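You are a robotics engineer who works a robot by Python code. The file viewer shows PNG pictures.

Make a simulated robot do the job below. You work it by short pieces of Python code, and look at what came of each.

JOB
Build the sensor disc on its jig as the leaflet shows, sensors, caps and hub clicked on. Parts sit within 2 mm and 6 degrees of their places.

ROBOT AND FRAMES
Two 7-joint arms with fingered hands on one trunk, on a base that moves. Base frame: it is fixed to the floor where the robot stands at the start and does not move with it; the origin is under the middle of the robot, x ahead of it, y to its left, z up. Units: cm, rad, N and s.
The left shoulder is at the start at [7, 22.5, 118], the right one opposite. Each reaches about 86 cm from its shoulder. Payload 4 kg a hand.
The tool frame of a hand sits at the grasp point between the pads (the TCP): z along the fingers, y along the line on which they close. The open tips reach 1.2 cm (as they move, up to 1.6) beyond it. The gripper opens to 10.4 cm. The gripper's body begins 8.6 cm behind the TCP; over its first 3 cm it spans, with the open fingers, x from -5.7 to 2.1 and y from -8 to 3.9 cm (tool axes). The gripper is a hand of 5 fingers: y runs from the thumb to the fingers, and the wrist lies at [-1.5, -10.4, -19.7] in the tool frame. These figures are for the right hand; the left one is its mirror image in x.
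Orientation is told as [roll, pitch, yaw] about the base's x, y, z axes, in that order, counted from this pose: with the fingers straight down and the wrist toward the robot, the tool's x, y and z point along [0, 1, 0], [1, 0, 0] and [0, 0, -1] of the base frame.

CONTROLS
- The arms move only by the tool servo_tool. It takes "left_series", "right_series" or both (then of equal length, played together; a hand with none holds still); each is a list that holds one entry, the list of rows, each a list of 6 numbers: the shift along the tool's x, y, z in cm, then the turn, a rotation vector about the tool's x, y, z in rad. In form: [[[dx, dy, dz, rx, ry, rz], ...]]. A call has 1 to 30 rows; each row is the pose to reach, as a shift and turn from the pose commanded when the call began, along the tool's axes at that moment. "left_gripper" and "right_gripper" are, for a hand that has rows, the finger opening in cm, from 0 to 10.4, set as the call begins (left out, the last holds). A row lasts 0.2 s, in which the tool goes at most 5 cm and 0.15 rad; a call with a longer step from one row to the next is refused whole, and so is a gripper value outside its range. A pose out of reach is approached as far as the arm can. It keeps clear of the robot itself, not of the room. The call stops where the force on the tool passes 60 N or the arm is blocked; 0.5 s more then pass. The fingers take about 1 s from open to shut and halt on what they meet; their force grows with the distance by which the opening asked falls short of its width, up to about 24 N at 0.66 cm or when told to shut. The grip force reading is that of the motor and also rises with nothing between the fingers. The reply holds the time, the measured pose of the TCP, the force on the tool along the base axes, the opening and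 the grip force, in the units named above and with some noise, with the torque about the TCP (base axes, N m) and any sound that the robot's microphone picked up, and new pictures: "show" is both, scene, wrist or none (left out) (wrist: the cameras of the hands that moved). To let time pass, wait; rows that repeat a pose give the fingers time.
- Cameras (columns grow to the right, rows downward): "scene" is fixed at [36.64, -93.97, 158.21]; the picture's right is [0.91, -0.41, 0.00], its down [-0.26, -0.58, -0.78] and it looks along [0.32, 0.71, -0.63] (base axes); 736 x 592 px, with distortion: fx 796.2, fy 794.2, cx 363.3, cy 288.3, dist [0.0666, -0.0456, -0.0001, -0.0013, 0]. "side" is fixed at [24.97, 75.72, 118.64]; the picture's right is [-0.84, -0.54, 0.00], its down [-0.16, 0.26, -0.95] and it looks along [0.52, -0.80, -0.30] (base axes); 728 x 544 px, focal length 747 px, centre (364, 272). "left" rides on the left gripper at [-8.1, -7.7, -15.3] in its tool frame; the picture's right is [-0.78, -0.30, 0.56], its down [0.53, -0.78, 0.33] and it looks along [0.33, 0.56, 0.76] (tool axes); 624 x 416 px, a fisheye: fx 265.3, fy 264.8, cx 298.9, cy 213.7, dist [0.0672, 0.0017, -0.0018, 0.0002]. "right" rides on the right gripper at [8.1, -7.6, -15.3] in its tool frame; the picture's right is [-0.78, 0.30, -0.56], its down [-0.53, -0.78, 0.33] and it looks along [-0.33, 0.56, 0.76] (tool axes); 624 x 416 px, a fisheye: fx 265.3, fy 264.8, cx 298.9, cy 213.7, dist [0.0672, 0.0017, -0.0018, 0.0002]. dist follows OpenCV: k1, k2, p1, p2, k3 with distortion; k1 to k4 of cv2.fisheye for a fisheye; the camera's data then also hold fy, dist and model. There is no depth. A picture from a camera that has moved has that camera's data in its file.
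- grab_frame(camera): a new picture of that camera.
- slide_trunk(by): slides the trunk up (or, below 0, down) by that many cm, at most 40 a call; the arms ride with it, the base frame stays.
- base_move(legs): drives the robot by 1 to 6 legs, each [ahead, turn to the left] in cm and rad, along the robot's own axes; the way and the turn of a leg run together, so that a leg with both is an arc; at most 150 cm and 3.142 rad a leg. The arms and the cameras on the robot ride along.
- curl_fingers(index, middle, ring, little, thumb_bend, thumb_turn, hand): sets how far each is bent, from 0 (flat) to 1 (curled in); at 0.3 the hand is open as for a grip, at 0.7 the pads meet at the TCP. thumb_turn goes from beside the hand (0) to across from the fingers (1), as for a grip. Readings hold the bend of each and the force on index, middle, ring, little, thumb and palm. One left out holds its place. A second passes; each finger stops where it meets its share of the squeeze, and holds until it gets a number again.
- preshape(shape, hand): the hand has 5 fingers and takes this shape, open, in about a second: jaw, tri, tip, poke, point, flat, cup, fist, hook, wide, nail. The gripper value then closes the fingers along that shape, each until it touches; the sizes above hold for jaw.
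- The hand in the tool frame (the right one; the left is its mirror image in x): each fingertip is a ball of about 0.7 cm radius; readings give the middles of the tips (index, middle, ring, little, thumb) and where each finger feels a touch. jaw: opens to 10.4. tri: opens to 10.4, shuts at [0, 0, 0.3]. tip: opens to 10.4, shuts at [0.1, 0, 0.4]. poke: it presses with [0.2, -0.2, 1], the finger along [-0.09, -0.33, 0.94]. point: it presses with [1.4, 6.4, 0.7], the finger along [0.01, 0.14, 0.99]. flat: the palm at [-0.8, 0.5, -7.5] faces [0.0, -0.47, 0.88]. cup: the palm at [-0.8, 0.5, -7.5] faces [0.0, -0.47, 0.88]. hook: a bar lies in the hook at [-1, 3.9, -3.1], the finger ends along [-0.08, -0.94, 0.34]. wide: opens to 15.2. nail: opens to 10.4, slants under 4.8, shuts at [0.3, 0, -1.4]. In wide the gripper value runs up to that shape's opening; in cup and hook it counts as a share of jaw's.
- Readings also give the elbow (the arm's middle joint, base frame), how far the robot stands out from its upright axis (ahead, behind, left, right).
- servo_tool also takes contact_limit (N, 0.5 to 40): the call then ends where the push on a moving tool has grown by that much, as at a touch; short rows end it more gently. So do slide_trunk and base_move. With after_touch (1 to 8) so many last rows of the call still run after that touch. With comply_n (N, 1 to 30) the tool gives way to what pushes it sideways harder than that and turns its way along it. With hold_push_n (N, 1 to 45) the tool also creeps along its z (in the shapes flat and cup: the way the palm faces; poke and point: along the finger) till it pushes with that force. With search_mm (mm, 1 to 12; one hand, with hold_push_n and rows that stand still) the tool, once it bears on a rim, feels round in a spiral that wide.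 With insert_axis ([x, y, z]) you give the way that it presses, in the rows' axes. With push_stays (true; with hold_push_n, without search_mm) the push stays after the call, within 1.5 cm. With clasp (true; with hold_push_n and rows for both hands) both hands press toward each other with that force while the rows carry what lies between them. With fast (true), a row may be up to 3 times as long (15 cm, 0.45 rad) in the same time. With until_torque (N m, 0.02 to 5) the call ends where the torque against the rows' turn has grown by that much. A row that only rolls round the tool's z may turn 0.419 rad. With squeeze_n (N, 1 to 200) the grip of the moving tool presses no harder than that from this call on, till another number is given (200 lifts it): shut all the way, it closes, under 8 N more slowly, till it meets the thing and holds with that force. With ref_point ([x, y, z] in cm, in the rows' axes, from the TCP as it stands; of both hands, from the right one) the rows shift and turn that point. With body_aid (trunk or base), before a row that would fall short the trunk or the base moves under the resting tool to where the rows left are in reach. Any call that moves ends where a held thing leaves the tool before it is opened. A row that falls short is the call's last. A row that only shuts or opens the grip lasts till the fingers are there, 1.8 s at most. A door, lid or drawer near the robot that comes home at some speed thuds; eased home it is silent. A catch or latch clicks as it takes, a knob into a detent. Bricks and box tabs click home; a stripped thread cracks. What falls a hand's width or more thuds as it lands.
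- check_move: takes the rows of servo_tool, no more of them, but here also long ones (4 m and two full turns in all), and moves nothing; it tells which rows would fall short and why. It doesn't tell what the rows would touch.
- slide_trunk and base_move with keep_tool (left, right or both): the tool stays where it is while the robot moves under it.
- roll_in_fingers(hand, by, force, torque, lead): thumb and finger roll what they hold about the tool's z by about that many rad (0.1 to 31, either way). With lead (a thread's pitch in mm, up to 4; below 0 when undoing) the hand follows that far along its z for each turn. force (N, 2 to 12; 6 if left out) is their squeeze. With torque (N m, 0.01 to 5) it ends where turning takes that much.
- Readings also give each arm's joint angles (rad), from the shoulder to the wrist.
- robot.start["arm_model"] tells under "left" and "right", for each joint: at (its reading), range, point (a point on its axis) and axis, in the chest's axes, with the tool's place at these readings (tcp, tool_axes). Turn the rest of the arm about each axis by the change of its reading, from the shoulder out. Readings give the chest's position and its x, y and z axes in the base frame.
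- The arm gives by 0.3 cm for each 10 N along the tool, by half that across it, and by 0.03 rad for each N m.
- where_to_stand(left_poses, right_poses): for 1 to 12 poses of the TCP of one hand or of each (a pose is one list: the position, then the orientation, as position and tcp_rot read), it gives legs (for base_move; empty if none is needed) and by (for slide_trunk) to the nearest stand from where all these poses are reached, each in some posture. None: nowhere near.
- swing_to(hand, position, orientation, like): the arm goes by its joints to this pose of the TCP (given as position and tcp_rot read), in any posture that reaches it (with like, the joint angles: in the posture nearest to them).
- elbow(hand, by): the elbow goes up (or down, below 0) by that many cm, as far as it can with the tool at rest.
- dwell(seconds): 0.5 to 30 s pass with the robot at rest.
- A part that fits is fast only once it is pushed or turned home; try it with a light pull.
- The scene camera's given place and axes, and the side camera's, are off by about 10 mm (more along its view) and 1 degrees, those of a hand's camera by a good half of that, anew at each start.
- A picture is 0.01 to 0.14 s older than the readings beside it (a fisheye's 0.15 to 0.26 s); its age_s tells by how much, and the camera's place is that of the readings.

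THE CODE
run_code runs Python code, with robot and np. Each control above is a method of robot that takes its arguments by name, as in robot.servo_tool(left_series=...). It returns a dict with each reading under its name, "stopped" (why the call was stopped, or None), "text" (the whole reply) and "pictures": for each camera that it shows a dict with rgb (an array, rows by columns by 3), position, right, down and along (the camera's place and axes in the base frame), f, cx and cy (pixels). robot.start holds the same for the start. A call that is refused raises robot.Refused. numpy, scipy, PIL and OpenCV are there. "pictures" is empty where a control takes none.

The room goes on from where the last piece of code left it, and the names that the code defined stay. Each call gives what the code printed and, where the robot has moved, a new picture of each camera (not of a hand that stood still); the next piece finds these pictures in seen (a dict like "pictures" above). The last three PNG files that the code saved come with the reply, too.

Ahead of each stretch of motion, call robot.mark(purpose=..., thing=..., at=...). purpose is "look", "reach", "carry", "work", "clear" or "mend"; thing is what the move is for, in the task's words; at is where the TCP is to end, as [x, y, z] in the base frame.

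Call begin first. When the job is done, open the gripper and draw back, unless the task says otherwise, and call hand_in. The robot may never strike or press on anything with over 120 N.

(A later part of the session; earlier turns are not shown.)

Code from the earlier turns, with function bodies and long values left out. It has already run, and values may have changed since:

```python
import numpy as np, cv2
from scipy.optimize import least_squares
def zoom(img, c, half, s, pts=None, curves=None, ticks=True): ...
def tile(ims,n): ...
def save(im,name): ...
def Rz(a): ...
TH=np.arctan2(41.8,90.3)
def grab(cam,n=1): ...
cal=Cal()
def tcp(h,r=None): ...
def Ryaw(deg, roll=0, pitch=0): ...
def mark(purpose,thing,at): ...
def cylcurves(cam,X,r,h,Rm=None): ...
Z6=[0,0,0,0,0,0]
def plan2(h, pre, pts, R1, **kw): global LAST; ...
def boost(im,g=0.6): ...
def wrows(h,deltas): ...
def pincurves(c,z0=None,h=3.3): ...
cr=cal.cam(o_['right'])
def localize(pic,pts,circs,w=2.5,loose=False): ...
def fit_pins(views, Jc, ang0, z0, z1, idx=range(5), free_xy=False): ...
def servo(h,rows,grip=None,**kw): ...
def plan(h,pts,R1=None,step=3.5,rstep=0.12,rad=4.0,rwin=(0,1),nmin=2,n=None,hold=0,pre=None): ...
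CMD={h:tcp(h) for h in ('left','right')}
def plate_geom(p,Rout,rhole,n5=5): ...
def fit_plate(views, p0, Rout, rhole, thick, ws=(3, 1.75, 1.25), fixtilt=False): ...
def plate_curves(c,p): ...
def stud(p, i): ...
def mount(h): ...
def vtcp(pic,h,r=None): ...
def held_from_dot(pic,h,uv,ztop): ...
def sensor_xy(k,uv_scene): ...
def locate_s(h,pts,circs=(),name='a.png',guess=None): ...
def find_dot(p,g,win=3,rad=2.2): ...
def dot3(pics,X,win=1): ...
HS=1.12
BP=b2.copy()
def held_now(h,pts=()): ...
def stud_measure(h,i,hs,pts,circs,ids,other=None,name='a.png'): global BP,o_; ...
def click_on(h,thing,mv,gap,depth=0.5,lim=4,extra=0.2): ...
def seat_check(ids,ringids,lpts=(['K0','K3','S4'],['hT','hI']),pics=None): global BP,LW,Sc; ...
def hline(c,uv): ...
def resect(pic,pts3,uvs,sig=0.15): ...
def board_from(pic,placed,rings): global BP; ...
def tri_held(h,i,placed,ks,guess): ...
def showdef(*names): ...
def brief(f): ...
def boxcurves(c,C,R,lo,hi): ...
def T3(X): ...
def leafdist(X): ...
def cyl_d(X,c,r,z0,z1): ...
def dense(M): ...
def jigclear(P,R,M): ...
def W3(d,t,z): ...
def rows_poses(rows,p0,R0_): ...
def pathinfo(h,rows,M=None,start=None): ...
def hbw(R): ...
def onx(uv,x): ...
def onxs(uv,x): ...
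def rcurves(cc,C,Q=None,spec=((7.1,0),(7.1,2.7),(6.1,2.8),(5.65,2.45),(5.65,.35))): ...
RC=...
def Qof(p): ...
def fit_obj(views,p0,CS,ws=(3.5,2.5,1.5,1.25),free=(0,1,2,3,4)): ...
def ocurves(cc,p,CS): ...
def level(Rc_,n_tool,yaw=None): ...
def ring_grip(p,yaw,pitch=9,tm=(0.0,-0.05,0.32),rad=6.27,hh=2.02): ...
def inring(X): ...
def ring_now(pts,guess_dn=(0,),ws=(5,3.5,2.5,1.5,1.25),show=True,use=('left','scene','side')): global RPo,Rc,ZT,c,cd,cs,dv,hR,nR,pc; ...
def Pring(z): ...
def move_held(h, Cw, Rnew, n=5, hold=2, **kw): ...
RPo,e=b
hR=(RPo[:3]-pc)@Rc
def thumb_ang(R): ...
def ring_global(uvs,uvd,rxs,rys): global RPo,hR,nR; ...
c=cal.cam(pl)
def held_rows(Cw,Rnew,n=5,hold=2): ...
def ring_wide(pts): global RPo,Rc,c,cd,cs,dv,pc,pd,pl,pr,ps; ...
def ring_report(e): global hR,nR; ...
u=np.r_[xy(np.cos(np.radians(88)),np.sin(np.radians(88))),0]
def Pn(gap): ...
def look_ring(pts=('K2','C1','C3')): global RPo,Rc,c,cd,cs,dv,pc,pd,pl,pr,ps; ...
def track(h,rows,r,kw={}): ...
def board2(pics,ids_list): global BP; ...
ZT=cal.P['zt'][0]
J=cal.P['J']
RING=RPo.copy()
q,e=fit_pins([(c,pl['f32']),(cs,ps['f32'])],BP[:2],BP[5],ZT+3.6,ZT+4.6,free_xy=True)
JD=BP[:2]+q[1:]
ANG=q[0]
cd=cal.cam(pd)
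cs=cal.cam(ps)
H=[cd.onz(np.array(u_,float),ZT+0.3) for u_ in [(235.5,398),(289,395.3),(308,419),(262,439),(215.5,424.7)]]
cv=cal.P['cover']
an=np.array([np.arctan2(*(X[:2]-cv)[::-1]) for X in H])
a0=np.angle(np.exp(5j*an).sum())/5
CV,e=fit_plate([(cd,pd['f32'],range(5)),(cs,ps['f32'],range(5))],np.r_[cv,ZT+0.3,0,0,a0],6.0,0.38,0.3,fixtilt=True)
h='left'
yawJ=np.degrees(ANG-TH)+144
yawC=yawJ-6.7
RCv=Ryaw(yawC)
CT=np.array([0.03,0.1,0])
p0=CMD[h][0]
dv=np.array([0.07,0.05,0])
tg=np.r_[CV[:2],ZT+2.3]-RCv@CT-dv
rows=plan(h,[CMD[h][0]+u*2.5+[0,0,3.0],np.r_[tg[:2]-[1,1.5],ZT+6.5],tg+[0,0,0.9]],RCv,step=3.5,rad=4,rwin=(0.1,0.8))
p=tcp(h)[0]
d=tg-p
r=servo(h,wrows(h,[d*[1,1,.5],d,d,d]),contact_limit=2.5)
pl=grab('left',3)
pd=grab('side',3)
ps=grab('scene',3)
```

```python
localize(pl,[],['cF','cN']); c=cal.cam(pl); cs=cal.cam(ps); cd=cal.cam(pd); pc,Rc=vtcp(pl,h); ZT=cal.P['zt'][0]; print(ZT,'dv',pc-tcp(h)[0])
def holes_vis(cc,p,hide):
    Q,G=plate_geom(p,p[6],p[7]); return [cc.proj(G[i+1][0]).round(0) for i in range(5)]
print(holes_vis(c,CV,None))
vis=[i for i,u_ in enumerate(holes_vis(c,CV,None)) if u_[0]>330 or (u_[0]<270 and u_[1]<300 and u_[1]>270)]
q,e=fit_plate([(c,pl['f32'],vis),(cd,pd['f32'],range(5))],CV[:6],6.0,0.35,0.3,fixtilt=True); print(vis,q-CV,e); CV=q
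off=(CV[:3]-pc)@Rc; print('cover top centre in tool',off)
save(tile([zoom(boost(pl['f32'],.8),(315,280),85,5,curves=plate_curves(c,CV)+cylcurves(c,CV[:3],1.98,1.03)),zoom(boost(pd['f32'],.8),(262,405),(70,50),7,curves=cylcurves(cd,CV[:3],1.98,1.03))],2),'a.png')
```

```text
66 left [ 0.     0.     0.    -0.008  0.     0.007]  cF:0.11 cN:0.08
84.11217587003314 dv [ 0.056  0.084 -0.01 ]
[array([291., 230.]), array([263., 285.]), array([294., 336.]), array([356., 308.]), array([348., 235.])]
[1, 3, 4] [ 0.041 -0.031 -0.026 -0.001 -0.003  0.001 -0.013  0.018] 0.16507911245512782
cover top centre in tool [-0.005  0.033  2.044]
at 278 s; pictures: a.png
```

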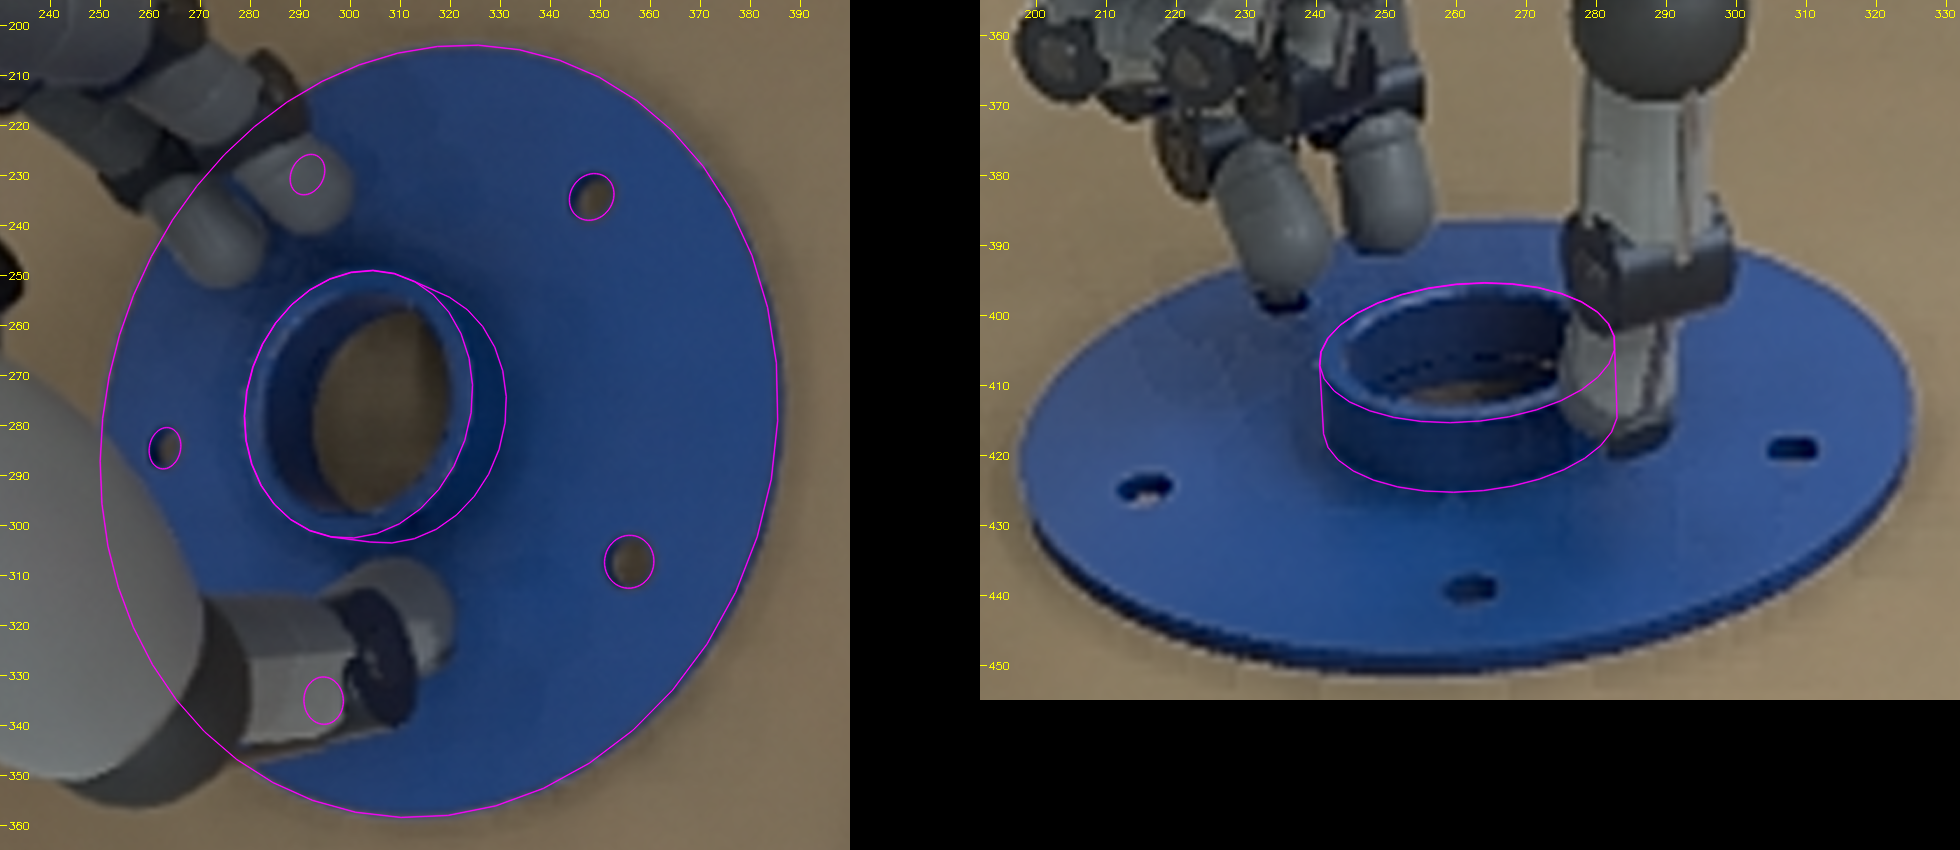

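```python
d=off[:2]-CT[:2]; row=[round(float(d[0]),3),round(float(d[1]),3)]
r=servo(h,[row+[z,0,0,0] for z in (0.3,0.55,0.7)],contact_limit=3,grip=4.5)
r=servo(h,[Z6]*4,hold_push_n=3)
r=servo(h,[Z6]*2,grip=0,squeeze_n=9,hold_push_n=2); print(r['left_fingertips'])
pl=grab('left',3); pd=grab('side',3)
v=cal.addview(pl); c=cal.cam(pl); cd=cal.cam(pd); pc,Rc=vtcp(pl,h)
q,e=fit_plate([(c,pl['f32'],[3,4]),(cd,pd['f32'],[1,2,3,4])],CV[:6],6.0,0.35,0.3); print(q-CV,e); CV2=q
print('in tool',(q[:3]-pc)@Rc)
save(tile([zoom(boost(pl['f32'],.8),(312,280),85,5,curves=plate_curves(c,q)),zoom(boost(pd['f32'],.8),(262,405),(70,50),7,curves=plate_curves(cd,q))],2),'a.png')
```

```text
left t=279.0 stop: None p [67.87 27.68 85.85] rp [-0.003 -0.004] yaw -38.59 F [-0.4, 0.9, 0.0] mF None open 4.44 gf 0.0 ff [0.0, 0.0, 0.0, 0.1, 0.0, 0.1] tips [-0.9   2.89  0.45] [-0.1  -3.03  0.33] q [ 1.1   1.26 -1.63  1.3   1.99 -0.46 -0.61]
   err [ 0.    0.02 -0.05]
left t=280.0 stop: None p [67.98 27.75 85.47] rp [-0.003 -0.004] yaw -38.59 F [-0.7, 0.8, 4.1] mF [-0.18, -0.01, 0.47] open 4.47 gf 0.1 ff [0.1, 0.2, 0.0, 0.1, 4.2, 0.0] tips [-0.9   2.89  0.45] [-0.05 -3.07  0.23] q [ 1.09  1.26 -1.62  1.28  2.   -0.45 -0.63]
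   >> ['left_touch: [-, -, -, -, [-0.46, -3.4, 1.25]]']
left t=280.9 stop: None p [67.94 27.76 85.52] rp [-0.003 -0.002] yaw -38.59 F [-1.0, -0.1, 3.3] mF [-0.38, 0.01, 3.07] open 3.56 gf 1.7 ff [0.3, 0.3, 0.1, 0.0, 4.1, 0.0] tips [-0.87  2.74  0.38] [ 0.01 -2.54  0.31] q [ 1.09  1.26 -1.62  1.28  2.   -0.45 -0.62]
   >> ['left_touch: [-, [0.61, 2.06, 0.4], -, -, [-0.24, -2.68, 1.11]]']
[[-0.87, 2.74, 0.38], [0.83, 2.57, 0.44], [2.48, -0.7, -5.47], [3.6, -0.76, -6.19], [0.01, -2.54, 0.31]]
[-0.164  0.102  0.077  0.004  0.006 -0.004  0.021 -0.003] 0.2747904159513739
in tool [0.02  0.06  1.148]
at 281 s; pictures: scene, left, side, a.png
```

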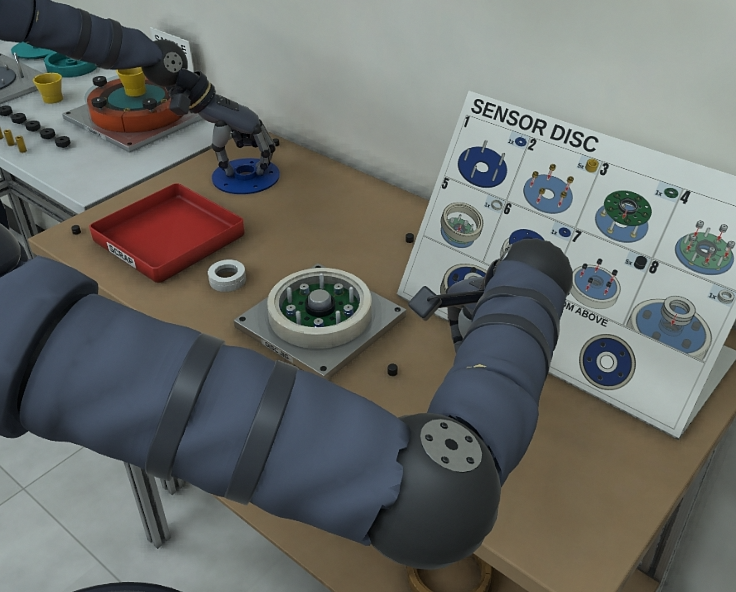

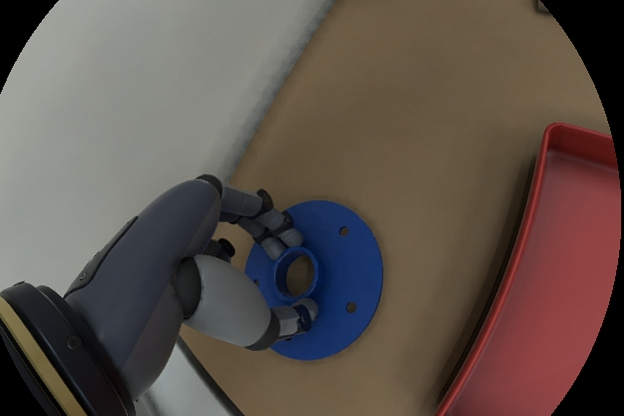

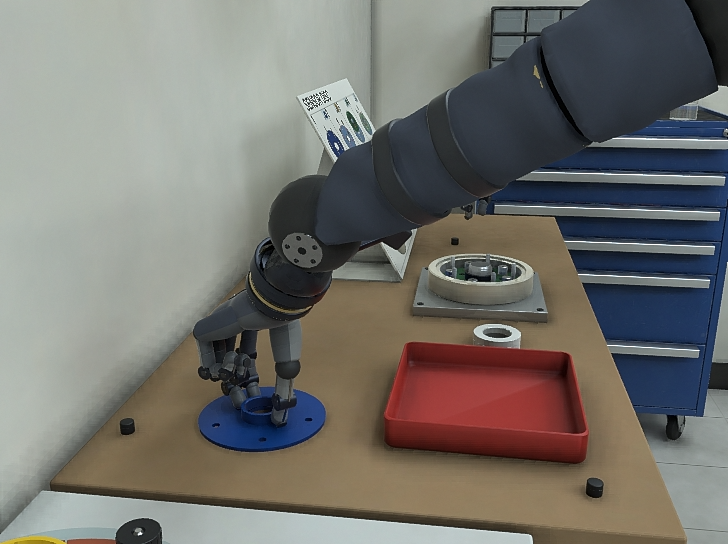

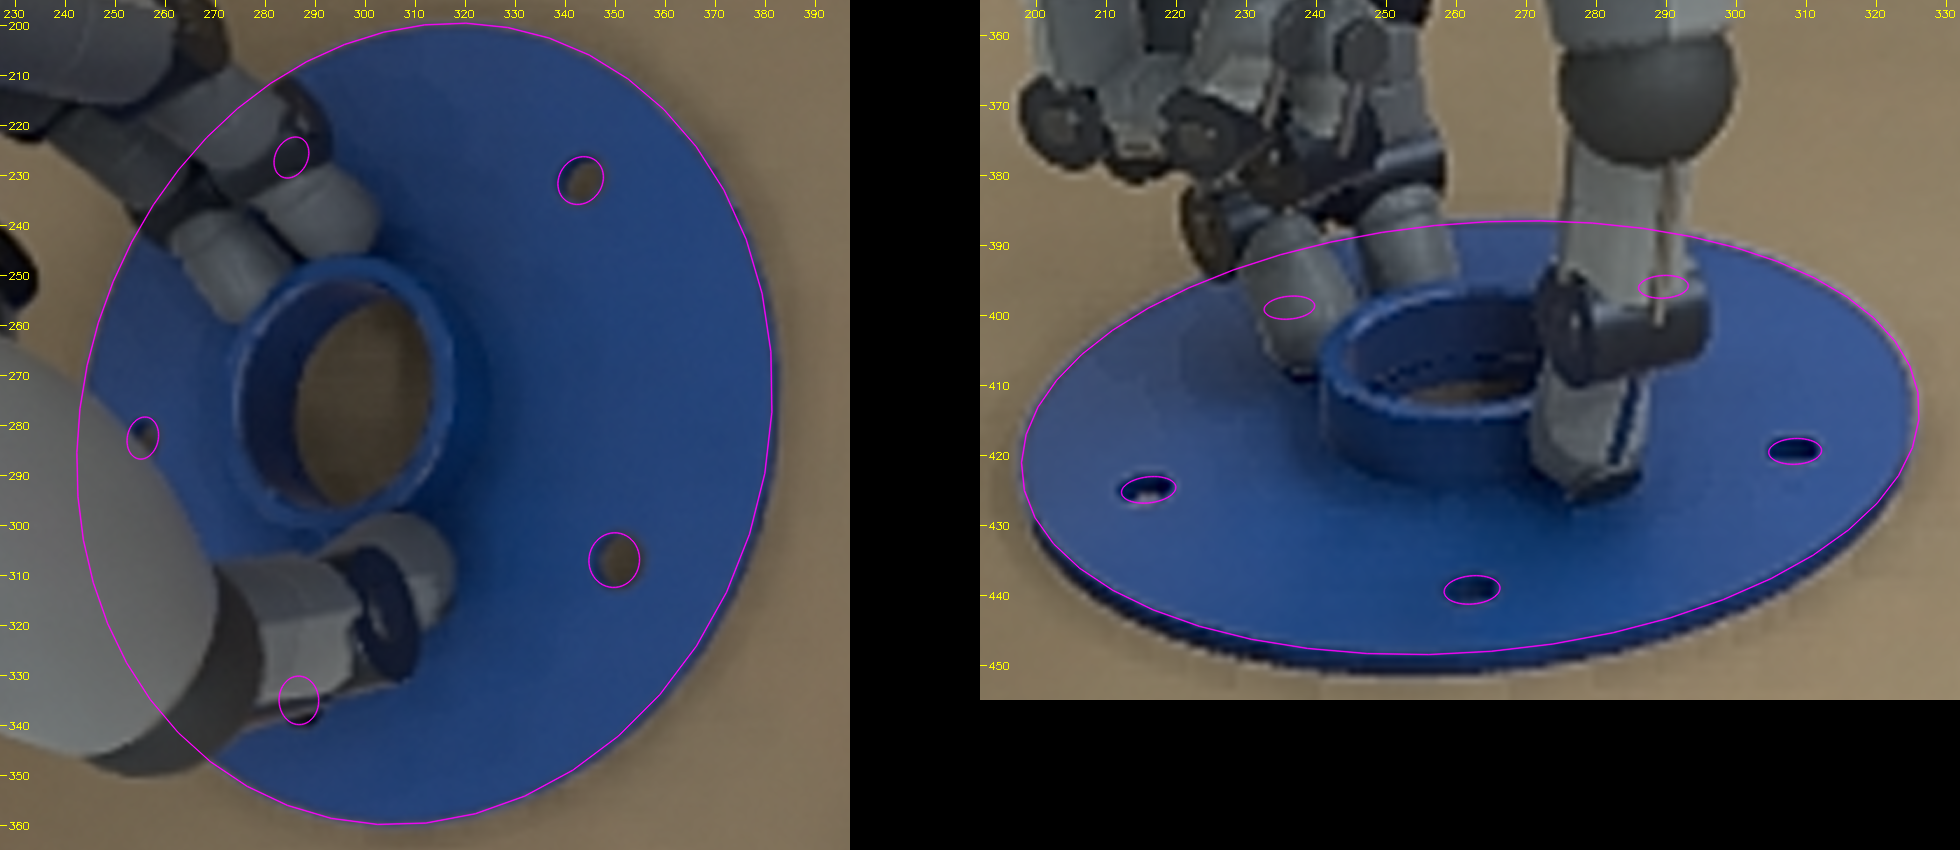

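```python
r=servo(h,[[0,0,-0.04,0,0,0]]*3,grip=0,squeeze_n=9); print(r['left_fingertips'])
```

```text
left t=282.0 stop: None p [67.95 27.75 85.49] rp [-0.002 -0.003] yaw -38.65 F [0.4, 0.9, 2.0] mF [0.11, 0.48, 1.73] open 3.41 gf 9.1 ff [4.5, 3.5, 0.1, 0.0, 9.1, 0.1] tips [-0.78  2.53  0.34] [ 0.01 -2.29  0.32] q [ 1.09  1.26 -1.62  1.28  2.   -0.45 -0.62]
   >> ['left_touch: [[-0.69, 2.08, 0.35], [0.62, 2.04, 0.42], -, -, [-0.12, -2.03, 0.57]]']
   err [0.08 0.09 0.12]
[[-0.78, 2.53, 0.34], [0.96, 2.51, 0.41], [2.53, -0.72, -6.19], [3.6, -0.83, -6.89], [0.01, -2.29, 0.32]]
at 282 s; pictures: scene, side
```

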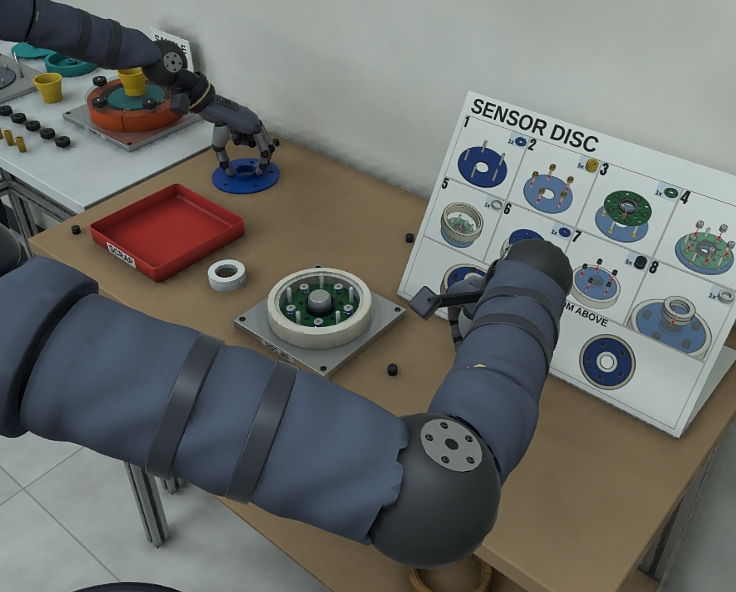

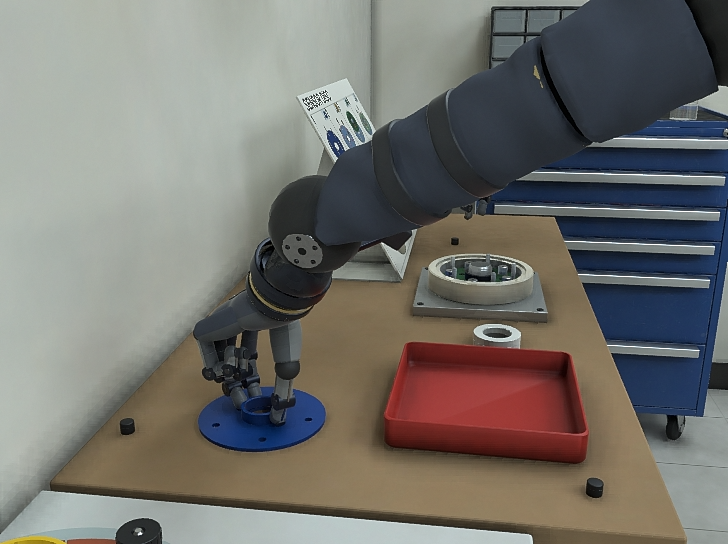

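```python
hC=np.array([0.02,0.06,1.15]); R1=Rz(np.radians(6.7))@Ryaw(np.degrees(LAST['left_tcp_rot'][2]-TH)); ZT=cal.P['zt'][0]
q,e=fit_pins([(cal.cam(ps),ps['f32']),(cal.cam(pd),pd['f32'])],JD,ANG,ZT+4.2,ZT+4.7,free_xy=True); print('pins',np.degrees(q[0]),q[1:],e,JD-cal.P['J'])
tg=np.r_[JD,ZT+5.6+0.3]-R1@hC-dv; p0=CMD[h][0]
pts=[np.r_[p0[:2]+0.06*(tg[:2]-p0[:2]),tg[2]+0.3],tg+[0,0,1.0],tg]
rows=plan(h,pts,R1,step=3.0,rad=3,rwin=(0.15,0.8),pre=wrows(h,[[0,0,.5],[0,0,1.3]]),hold=2); print(len(rows))
mark('carry','cover',tg-[0,0,1.67]); r=servo(h,rows); assert r['stopped'] is None
pl=grab('left',3); pd=grab('side',3); ps=grab('scene',3); pr=grab('right',3)
save(tile([zoom(boost(pl['f32'],.8),(320,280),(110,100),4),zoom(pd['f32'],(480,255),(75,64),6),zoom(ps['f32'],(320,290),(62,54),7),zoom(boost(pr['f32'],.7),(235,55),(75,55),6)],2),'a.png')
```

```text
pins -151.2017328583817 [0.01  0.014] 0.07572048301324347 [ 0.001 -0.03 ]
24
left t=287.0 stop: None p [ 64.91 -14.89  91.32] rp [0.    0.002] yaw -31.89 F [0.0, -0.5, -1.0] mF [0.18, -0.32, -0.34] open 3.47 gf 8.7 ff [5.1, 3.6, 0.0, 0.0, 8.4, 0.0] tips [-0.78  2.53  0.34] [-0.06 -2.27  0.26] q [ 1.15  0.67 -1.62  2.08  0.5  -1.29  1.36]
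   >> ['left_touch: [[-0.59, 2.1, 0.36], [0.63, 2.01, 0.41], -, -, [-0.04, -1.85, 0.29]]']
   err [-0.17 -0.06  0.16]
at 287 s; pictures: scene, left, side, a.png
```

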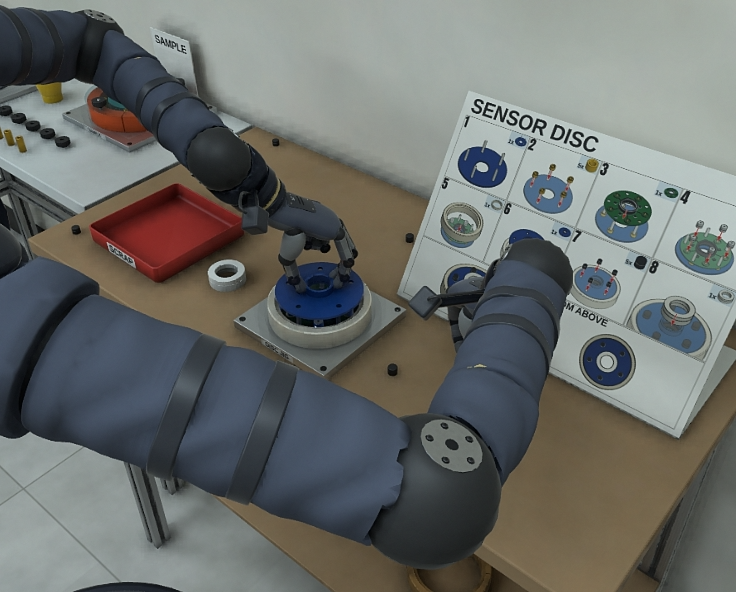

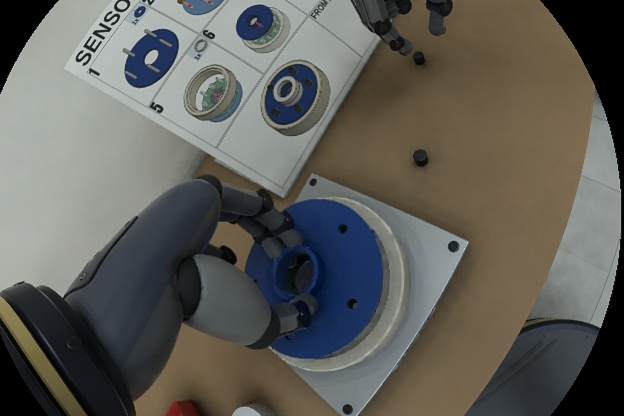

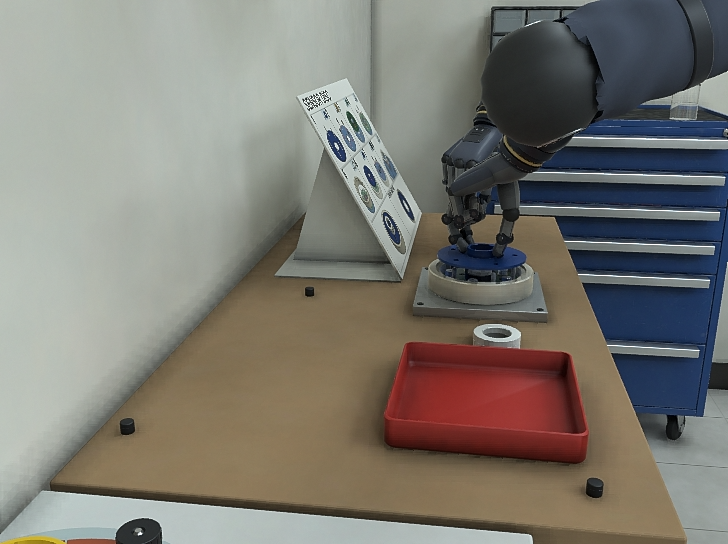

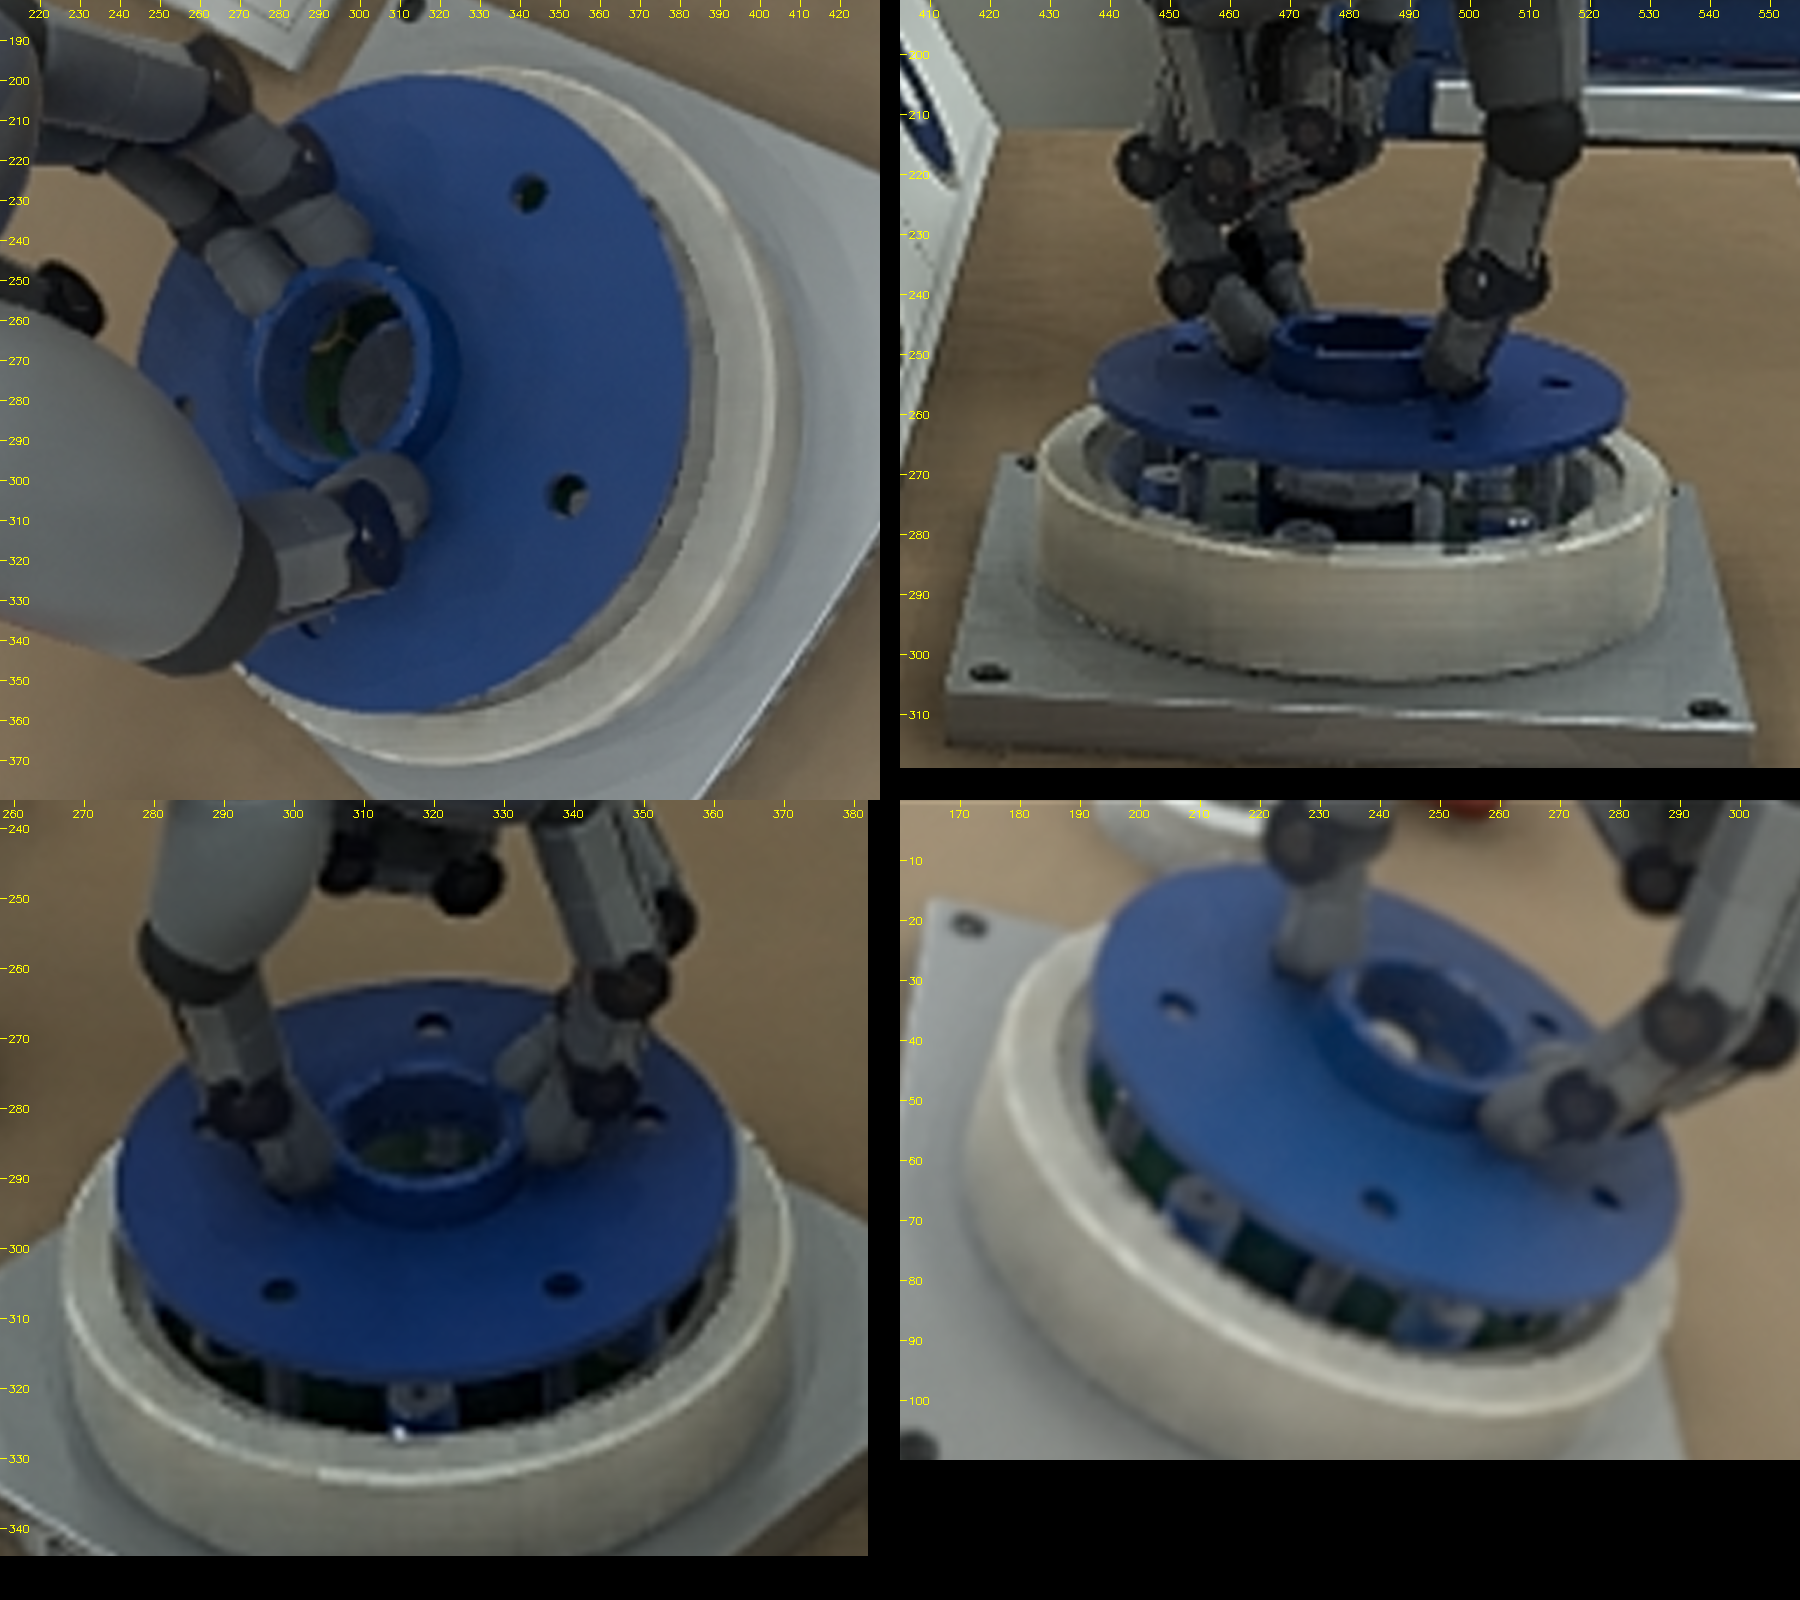

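```python
def cover_measure(g,lpts=('K0','K1','K2','C1'),holes=None,usepr=True):
    global c,cs,cd,cr,pc,Rc,ZT,CP
    localize(pl,list(lpts),[]); 
    if usepr: localize(pr,['K0','K1','K2','C1'],[])
    c=cal.cam(pl); cs=cal.cam(ps); cd=cal.cam(pd); cr=cal.cam(pr) if usepr else None; pc,Rc=vtcp(pl,h); ZT=cal.P['zt'][0]
    holes=holes or dict(l=[0,1],s=[0,1,3],d=[0,2,3,4],r=[0,1,2,3])
    V=[(c,pl['f32'],holes['l']),(cs,ps['f32'],holes['s']),(cd,pd['f32'],holes['d'])]+([(cr,pr['f32'],holes['r'])] if usepr else [])
    CP,e=fit_plate(V,g,6.0,0.35,0.3)
    print('cover-pins',CP[:2]-JD,'bottom height %.2f'%(CP[2]-0.3-ZT),'tilt',np.degrees(CP[3:5]).round(2),'angle %.2f'%np.degrees(CP[5]-ANG),CP[6:].round(3),'e %.2f'%e,'in tool',(CP[:3]-pc)@Rc,'dv',pc-tcp(h)[0])
    ims=[zoom(boost(pl['f32'],.8),(320,280),(110,100),4,curves=plate_curves(c,CP)+pincurves(c,ZT+4.2,.8)),zoom(boost(pd['f32'],.8),(480,262),(55,45),8,curves=plate_curves(cd,CP)+pincurves(cd,ZT+4.2,.8)),zoom(boost(ps['f32'],.8),(320,295),(54,48),8,curves=plate_curves(cs,CP)+pincurves(cs,ZT+4.2,.8))]
    if usepr: ims.append(zoom(boost(pr['f32'],.7),(235,55),(65,55),7,curves=plate_curves(cr,CP)+pincurves(cr,ZT+4.2,.8)))
    save(tile(ims,2),'a.png')
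pcm,Rm=tcp(h)
cover_measure(np.r_[pcm+dv+Rm@hC,0,0,ANG])
for V in ([(c,pl['f32'],[0,1])],[(cs,ps['f32'],[0,1,3]),(cd,pd['f32'],[0,2,3,4])]):
    q,e=fit_plate(V,CP[:6],6.0,0.35,0.3,ws=(1.25,)); print((q-CP)[:3],np.degrees(q-CP)[3:6])
q,e=fit_obj([(c,pl['f32'],[1])],RING,RC,ws=(1.5,1.25),free=(0,1)); print('ring by hand cam',q[:2]-cal.P['J'])
```

```text
68 left [ 0.    -0.001  0.     0.106  0.054  0.057] K0(-0.1,-0.0) K1(-0.0,-0.0) K2(-0.1,0.0) C1(-0.0,-0.1) 
69 right [ 0.     0.001  0.001 -0.021 -0.043  0.006] K0(-0.1,-0.3) K1(-0.5,-0.0) K2(0.5,0.1) C1(-0.0,0.2) 
cover-pins [-0.005 -0.127] bottom height 5.75 tilt [0.35 0.17] angle 1.74 [5.997 0.335] e 0.19 in tool [-0.026  0.157  1.174] dv [0.149 0.042 0.013]
[-0.065 -0.026  0.078] [-0.196 -0.241  0.132]
[ 0.01  -0.009 -0.003] [-0.     0.041 -0.167]
ring by hand cam [-0.031 -0.037]
at 287 s; pictures: a.png
```

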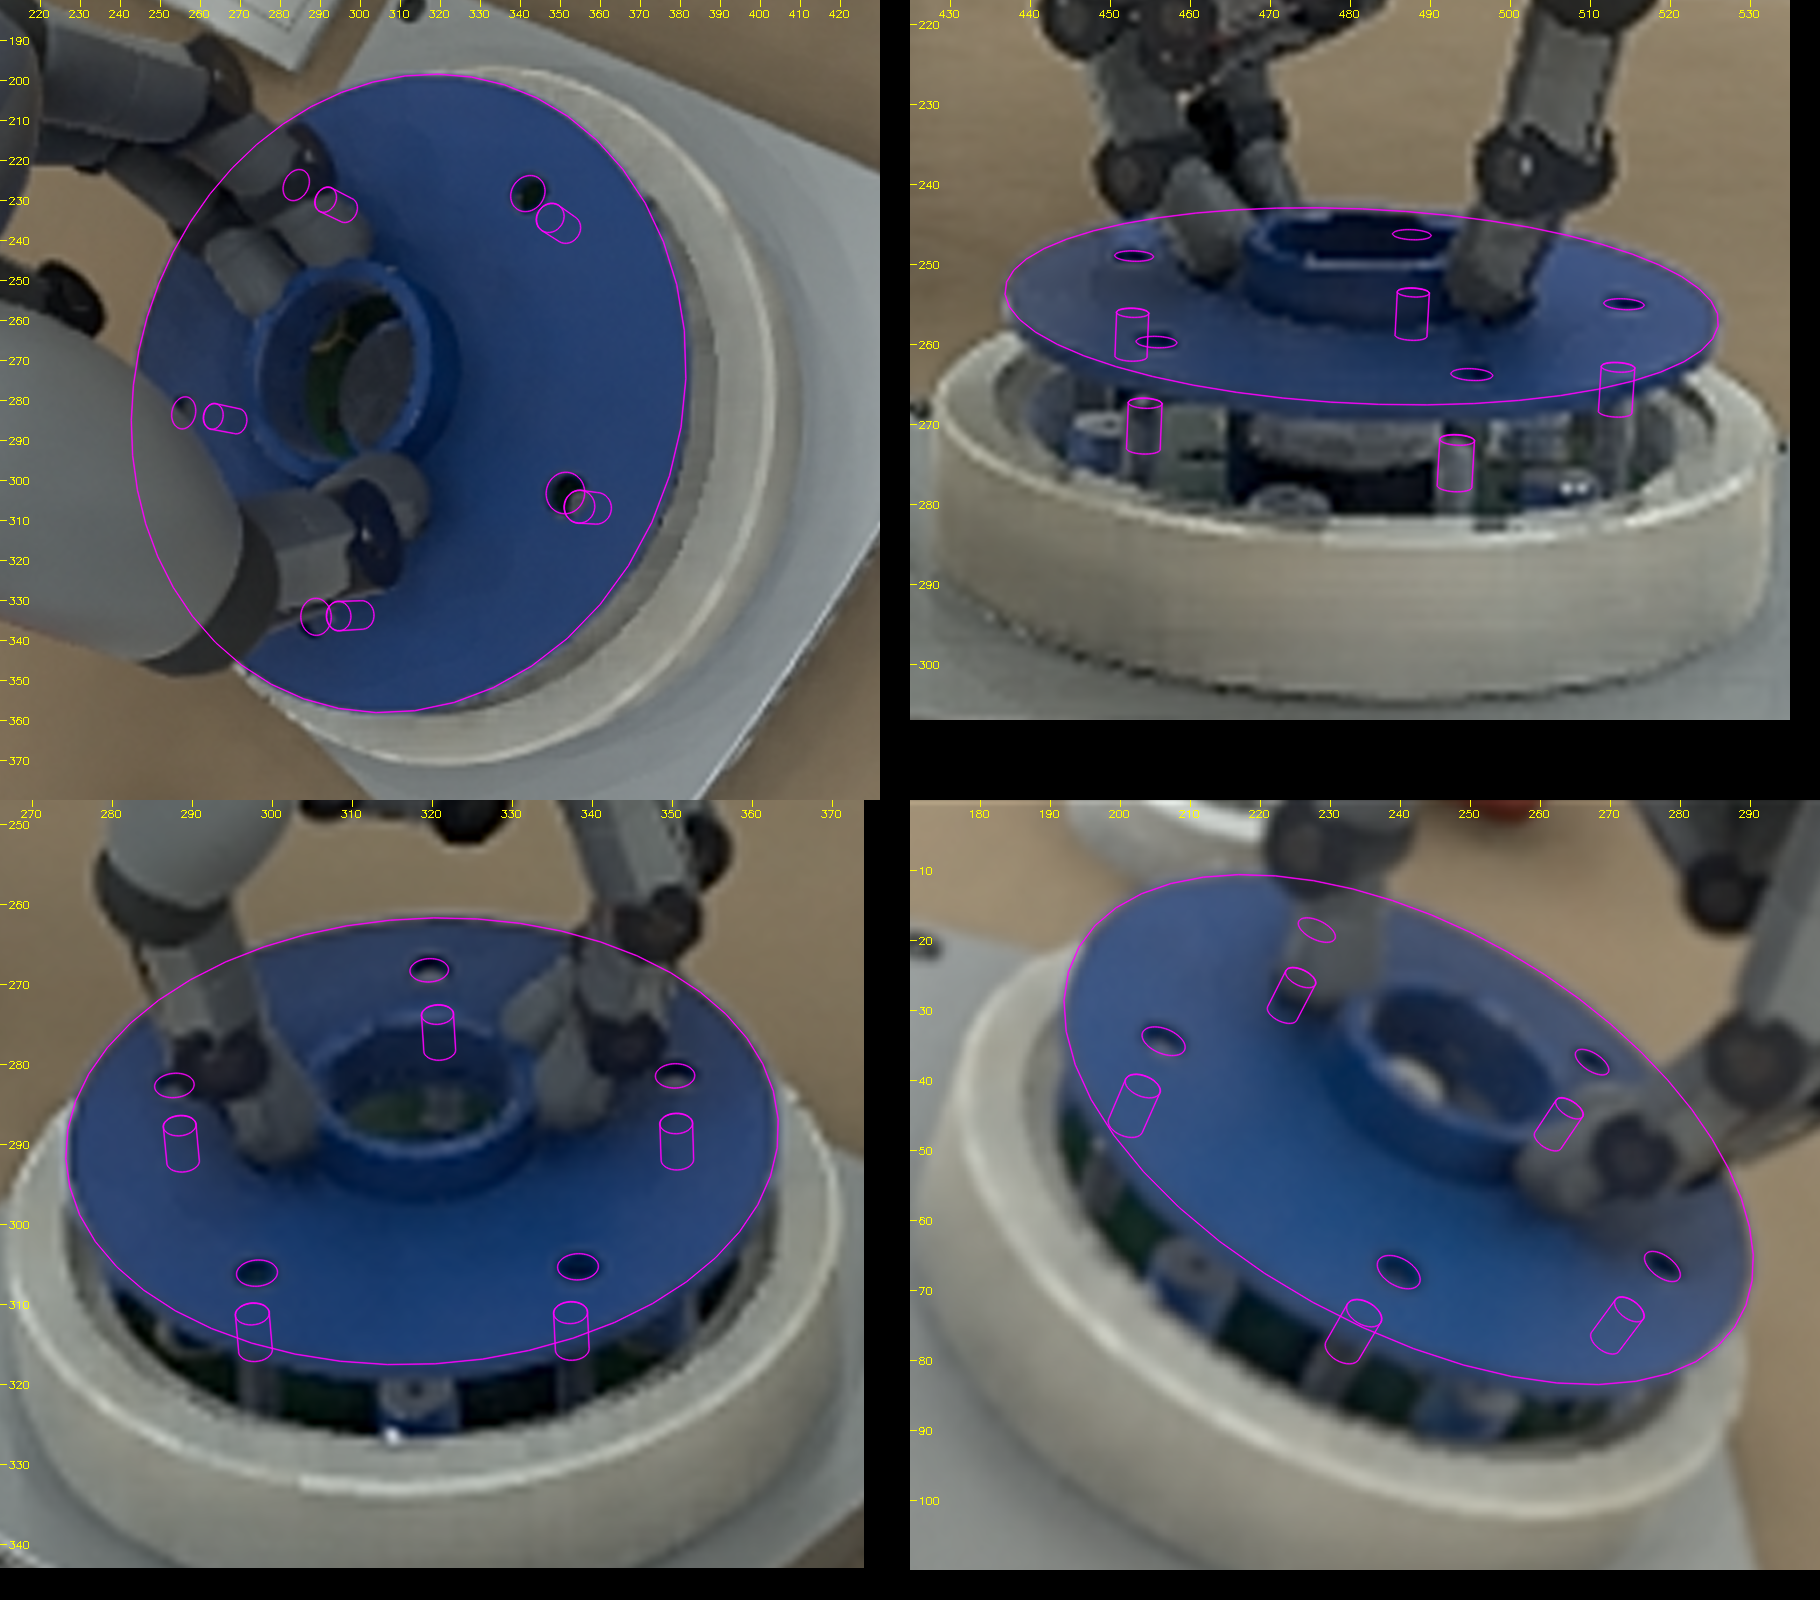

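```python
def cover_move(dz,n=3,hold=2,gain=1,lim=2.5,tilt=True):
    global hR
    hR=(CP[:3]-pc)@Rc; Rn=Rz(-(CP[5]-ANG))@(Qof(CP).T if tilt else np.eye(3))@Rc
    return servo(h,held_rows(np.r_[CP[:2]+gain*(JD-CP[:2]),CP[2]+dz],Rn,n=n,hold=hold),contact_limit=lim)
def cover_look(**kw):
    global pl,pd,ps,pr
    pl=grab('left',3); pd=grab('side',3); ps=grab('scene',3); pr=grab('right',2)
    pcm,Rm=tcp(h); cover_measure(np.r_[pcm+[.1,.04,0]+Rm@hR,0,0,ANG],**kw)
r=cover_move(-0.55); cover_look()
```

```text
left t=288.2 stop: None p [ 65.01 -14.77  90.75] rp [-0.007  0.   ] yaw -33.72 F [-1.1, -0.6, -0.3] mF [-0.01, 0.39, -0.31] open 3.36 gf 9.1 ff [4.9, 3.7, 0.0, 0.0, 7.6, 0.0] tips [-0.91  2.49  0.34] [-0.03 -2.37  0.3 ] q [ 1.14  0.69 -1.62  2.07  0.49 -1.24  1.33]
   >> ['left_touch: [[-0.62, 2.13, 0.44], [0.63, 2.05, 0.37], -, -, [-0.08, -1.77, 0.31]]']
   err [-0.04 -0.07  0.11]
70 left [-0.002 -0.    -0.001 -0.036 -0.108  0.04 ] K1(0.2,0.1) K2(-0.1,-0.2) C1(0.1,-0.2) 
71 right [ 0.     0.001  0.001 -0.038 -0.01   0.022] K0(-0.2,-0.1) K1(-0.4,-0.1) K2(0.5,0.1) C1(0.0,-0.0) 
cover-pins [-0.01   0.007] bottom height 5.20 tilt [-0.94 -0.52] angle -1.16 [5.99  0.343] e 0.22 in tool [-0.03   0.137  1.124] dv [ 0.061  0.075 -0.021]
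at 288 s; pictures: scene, left, side, a.png
```

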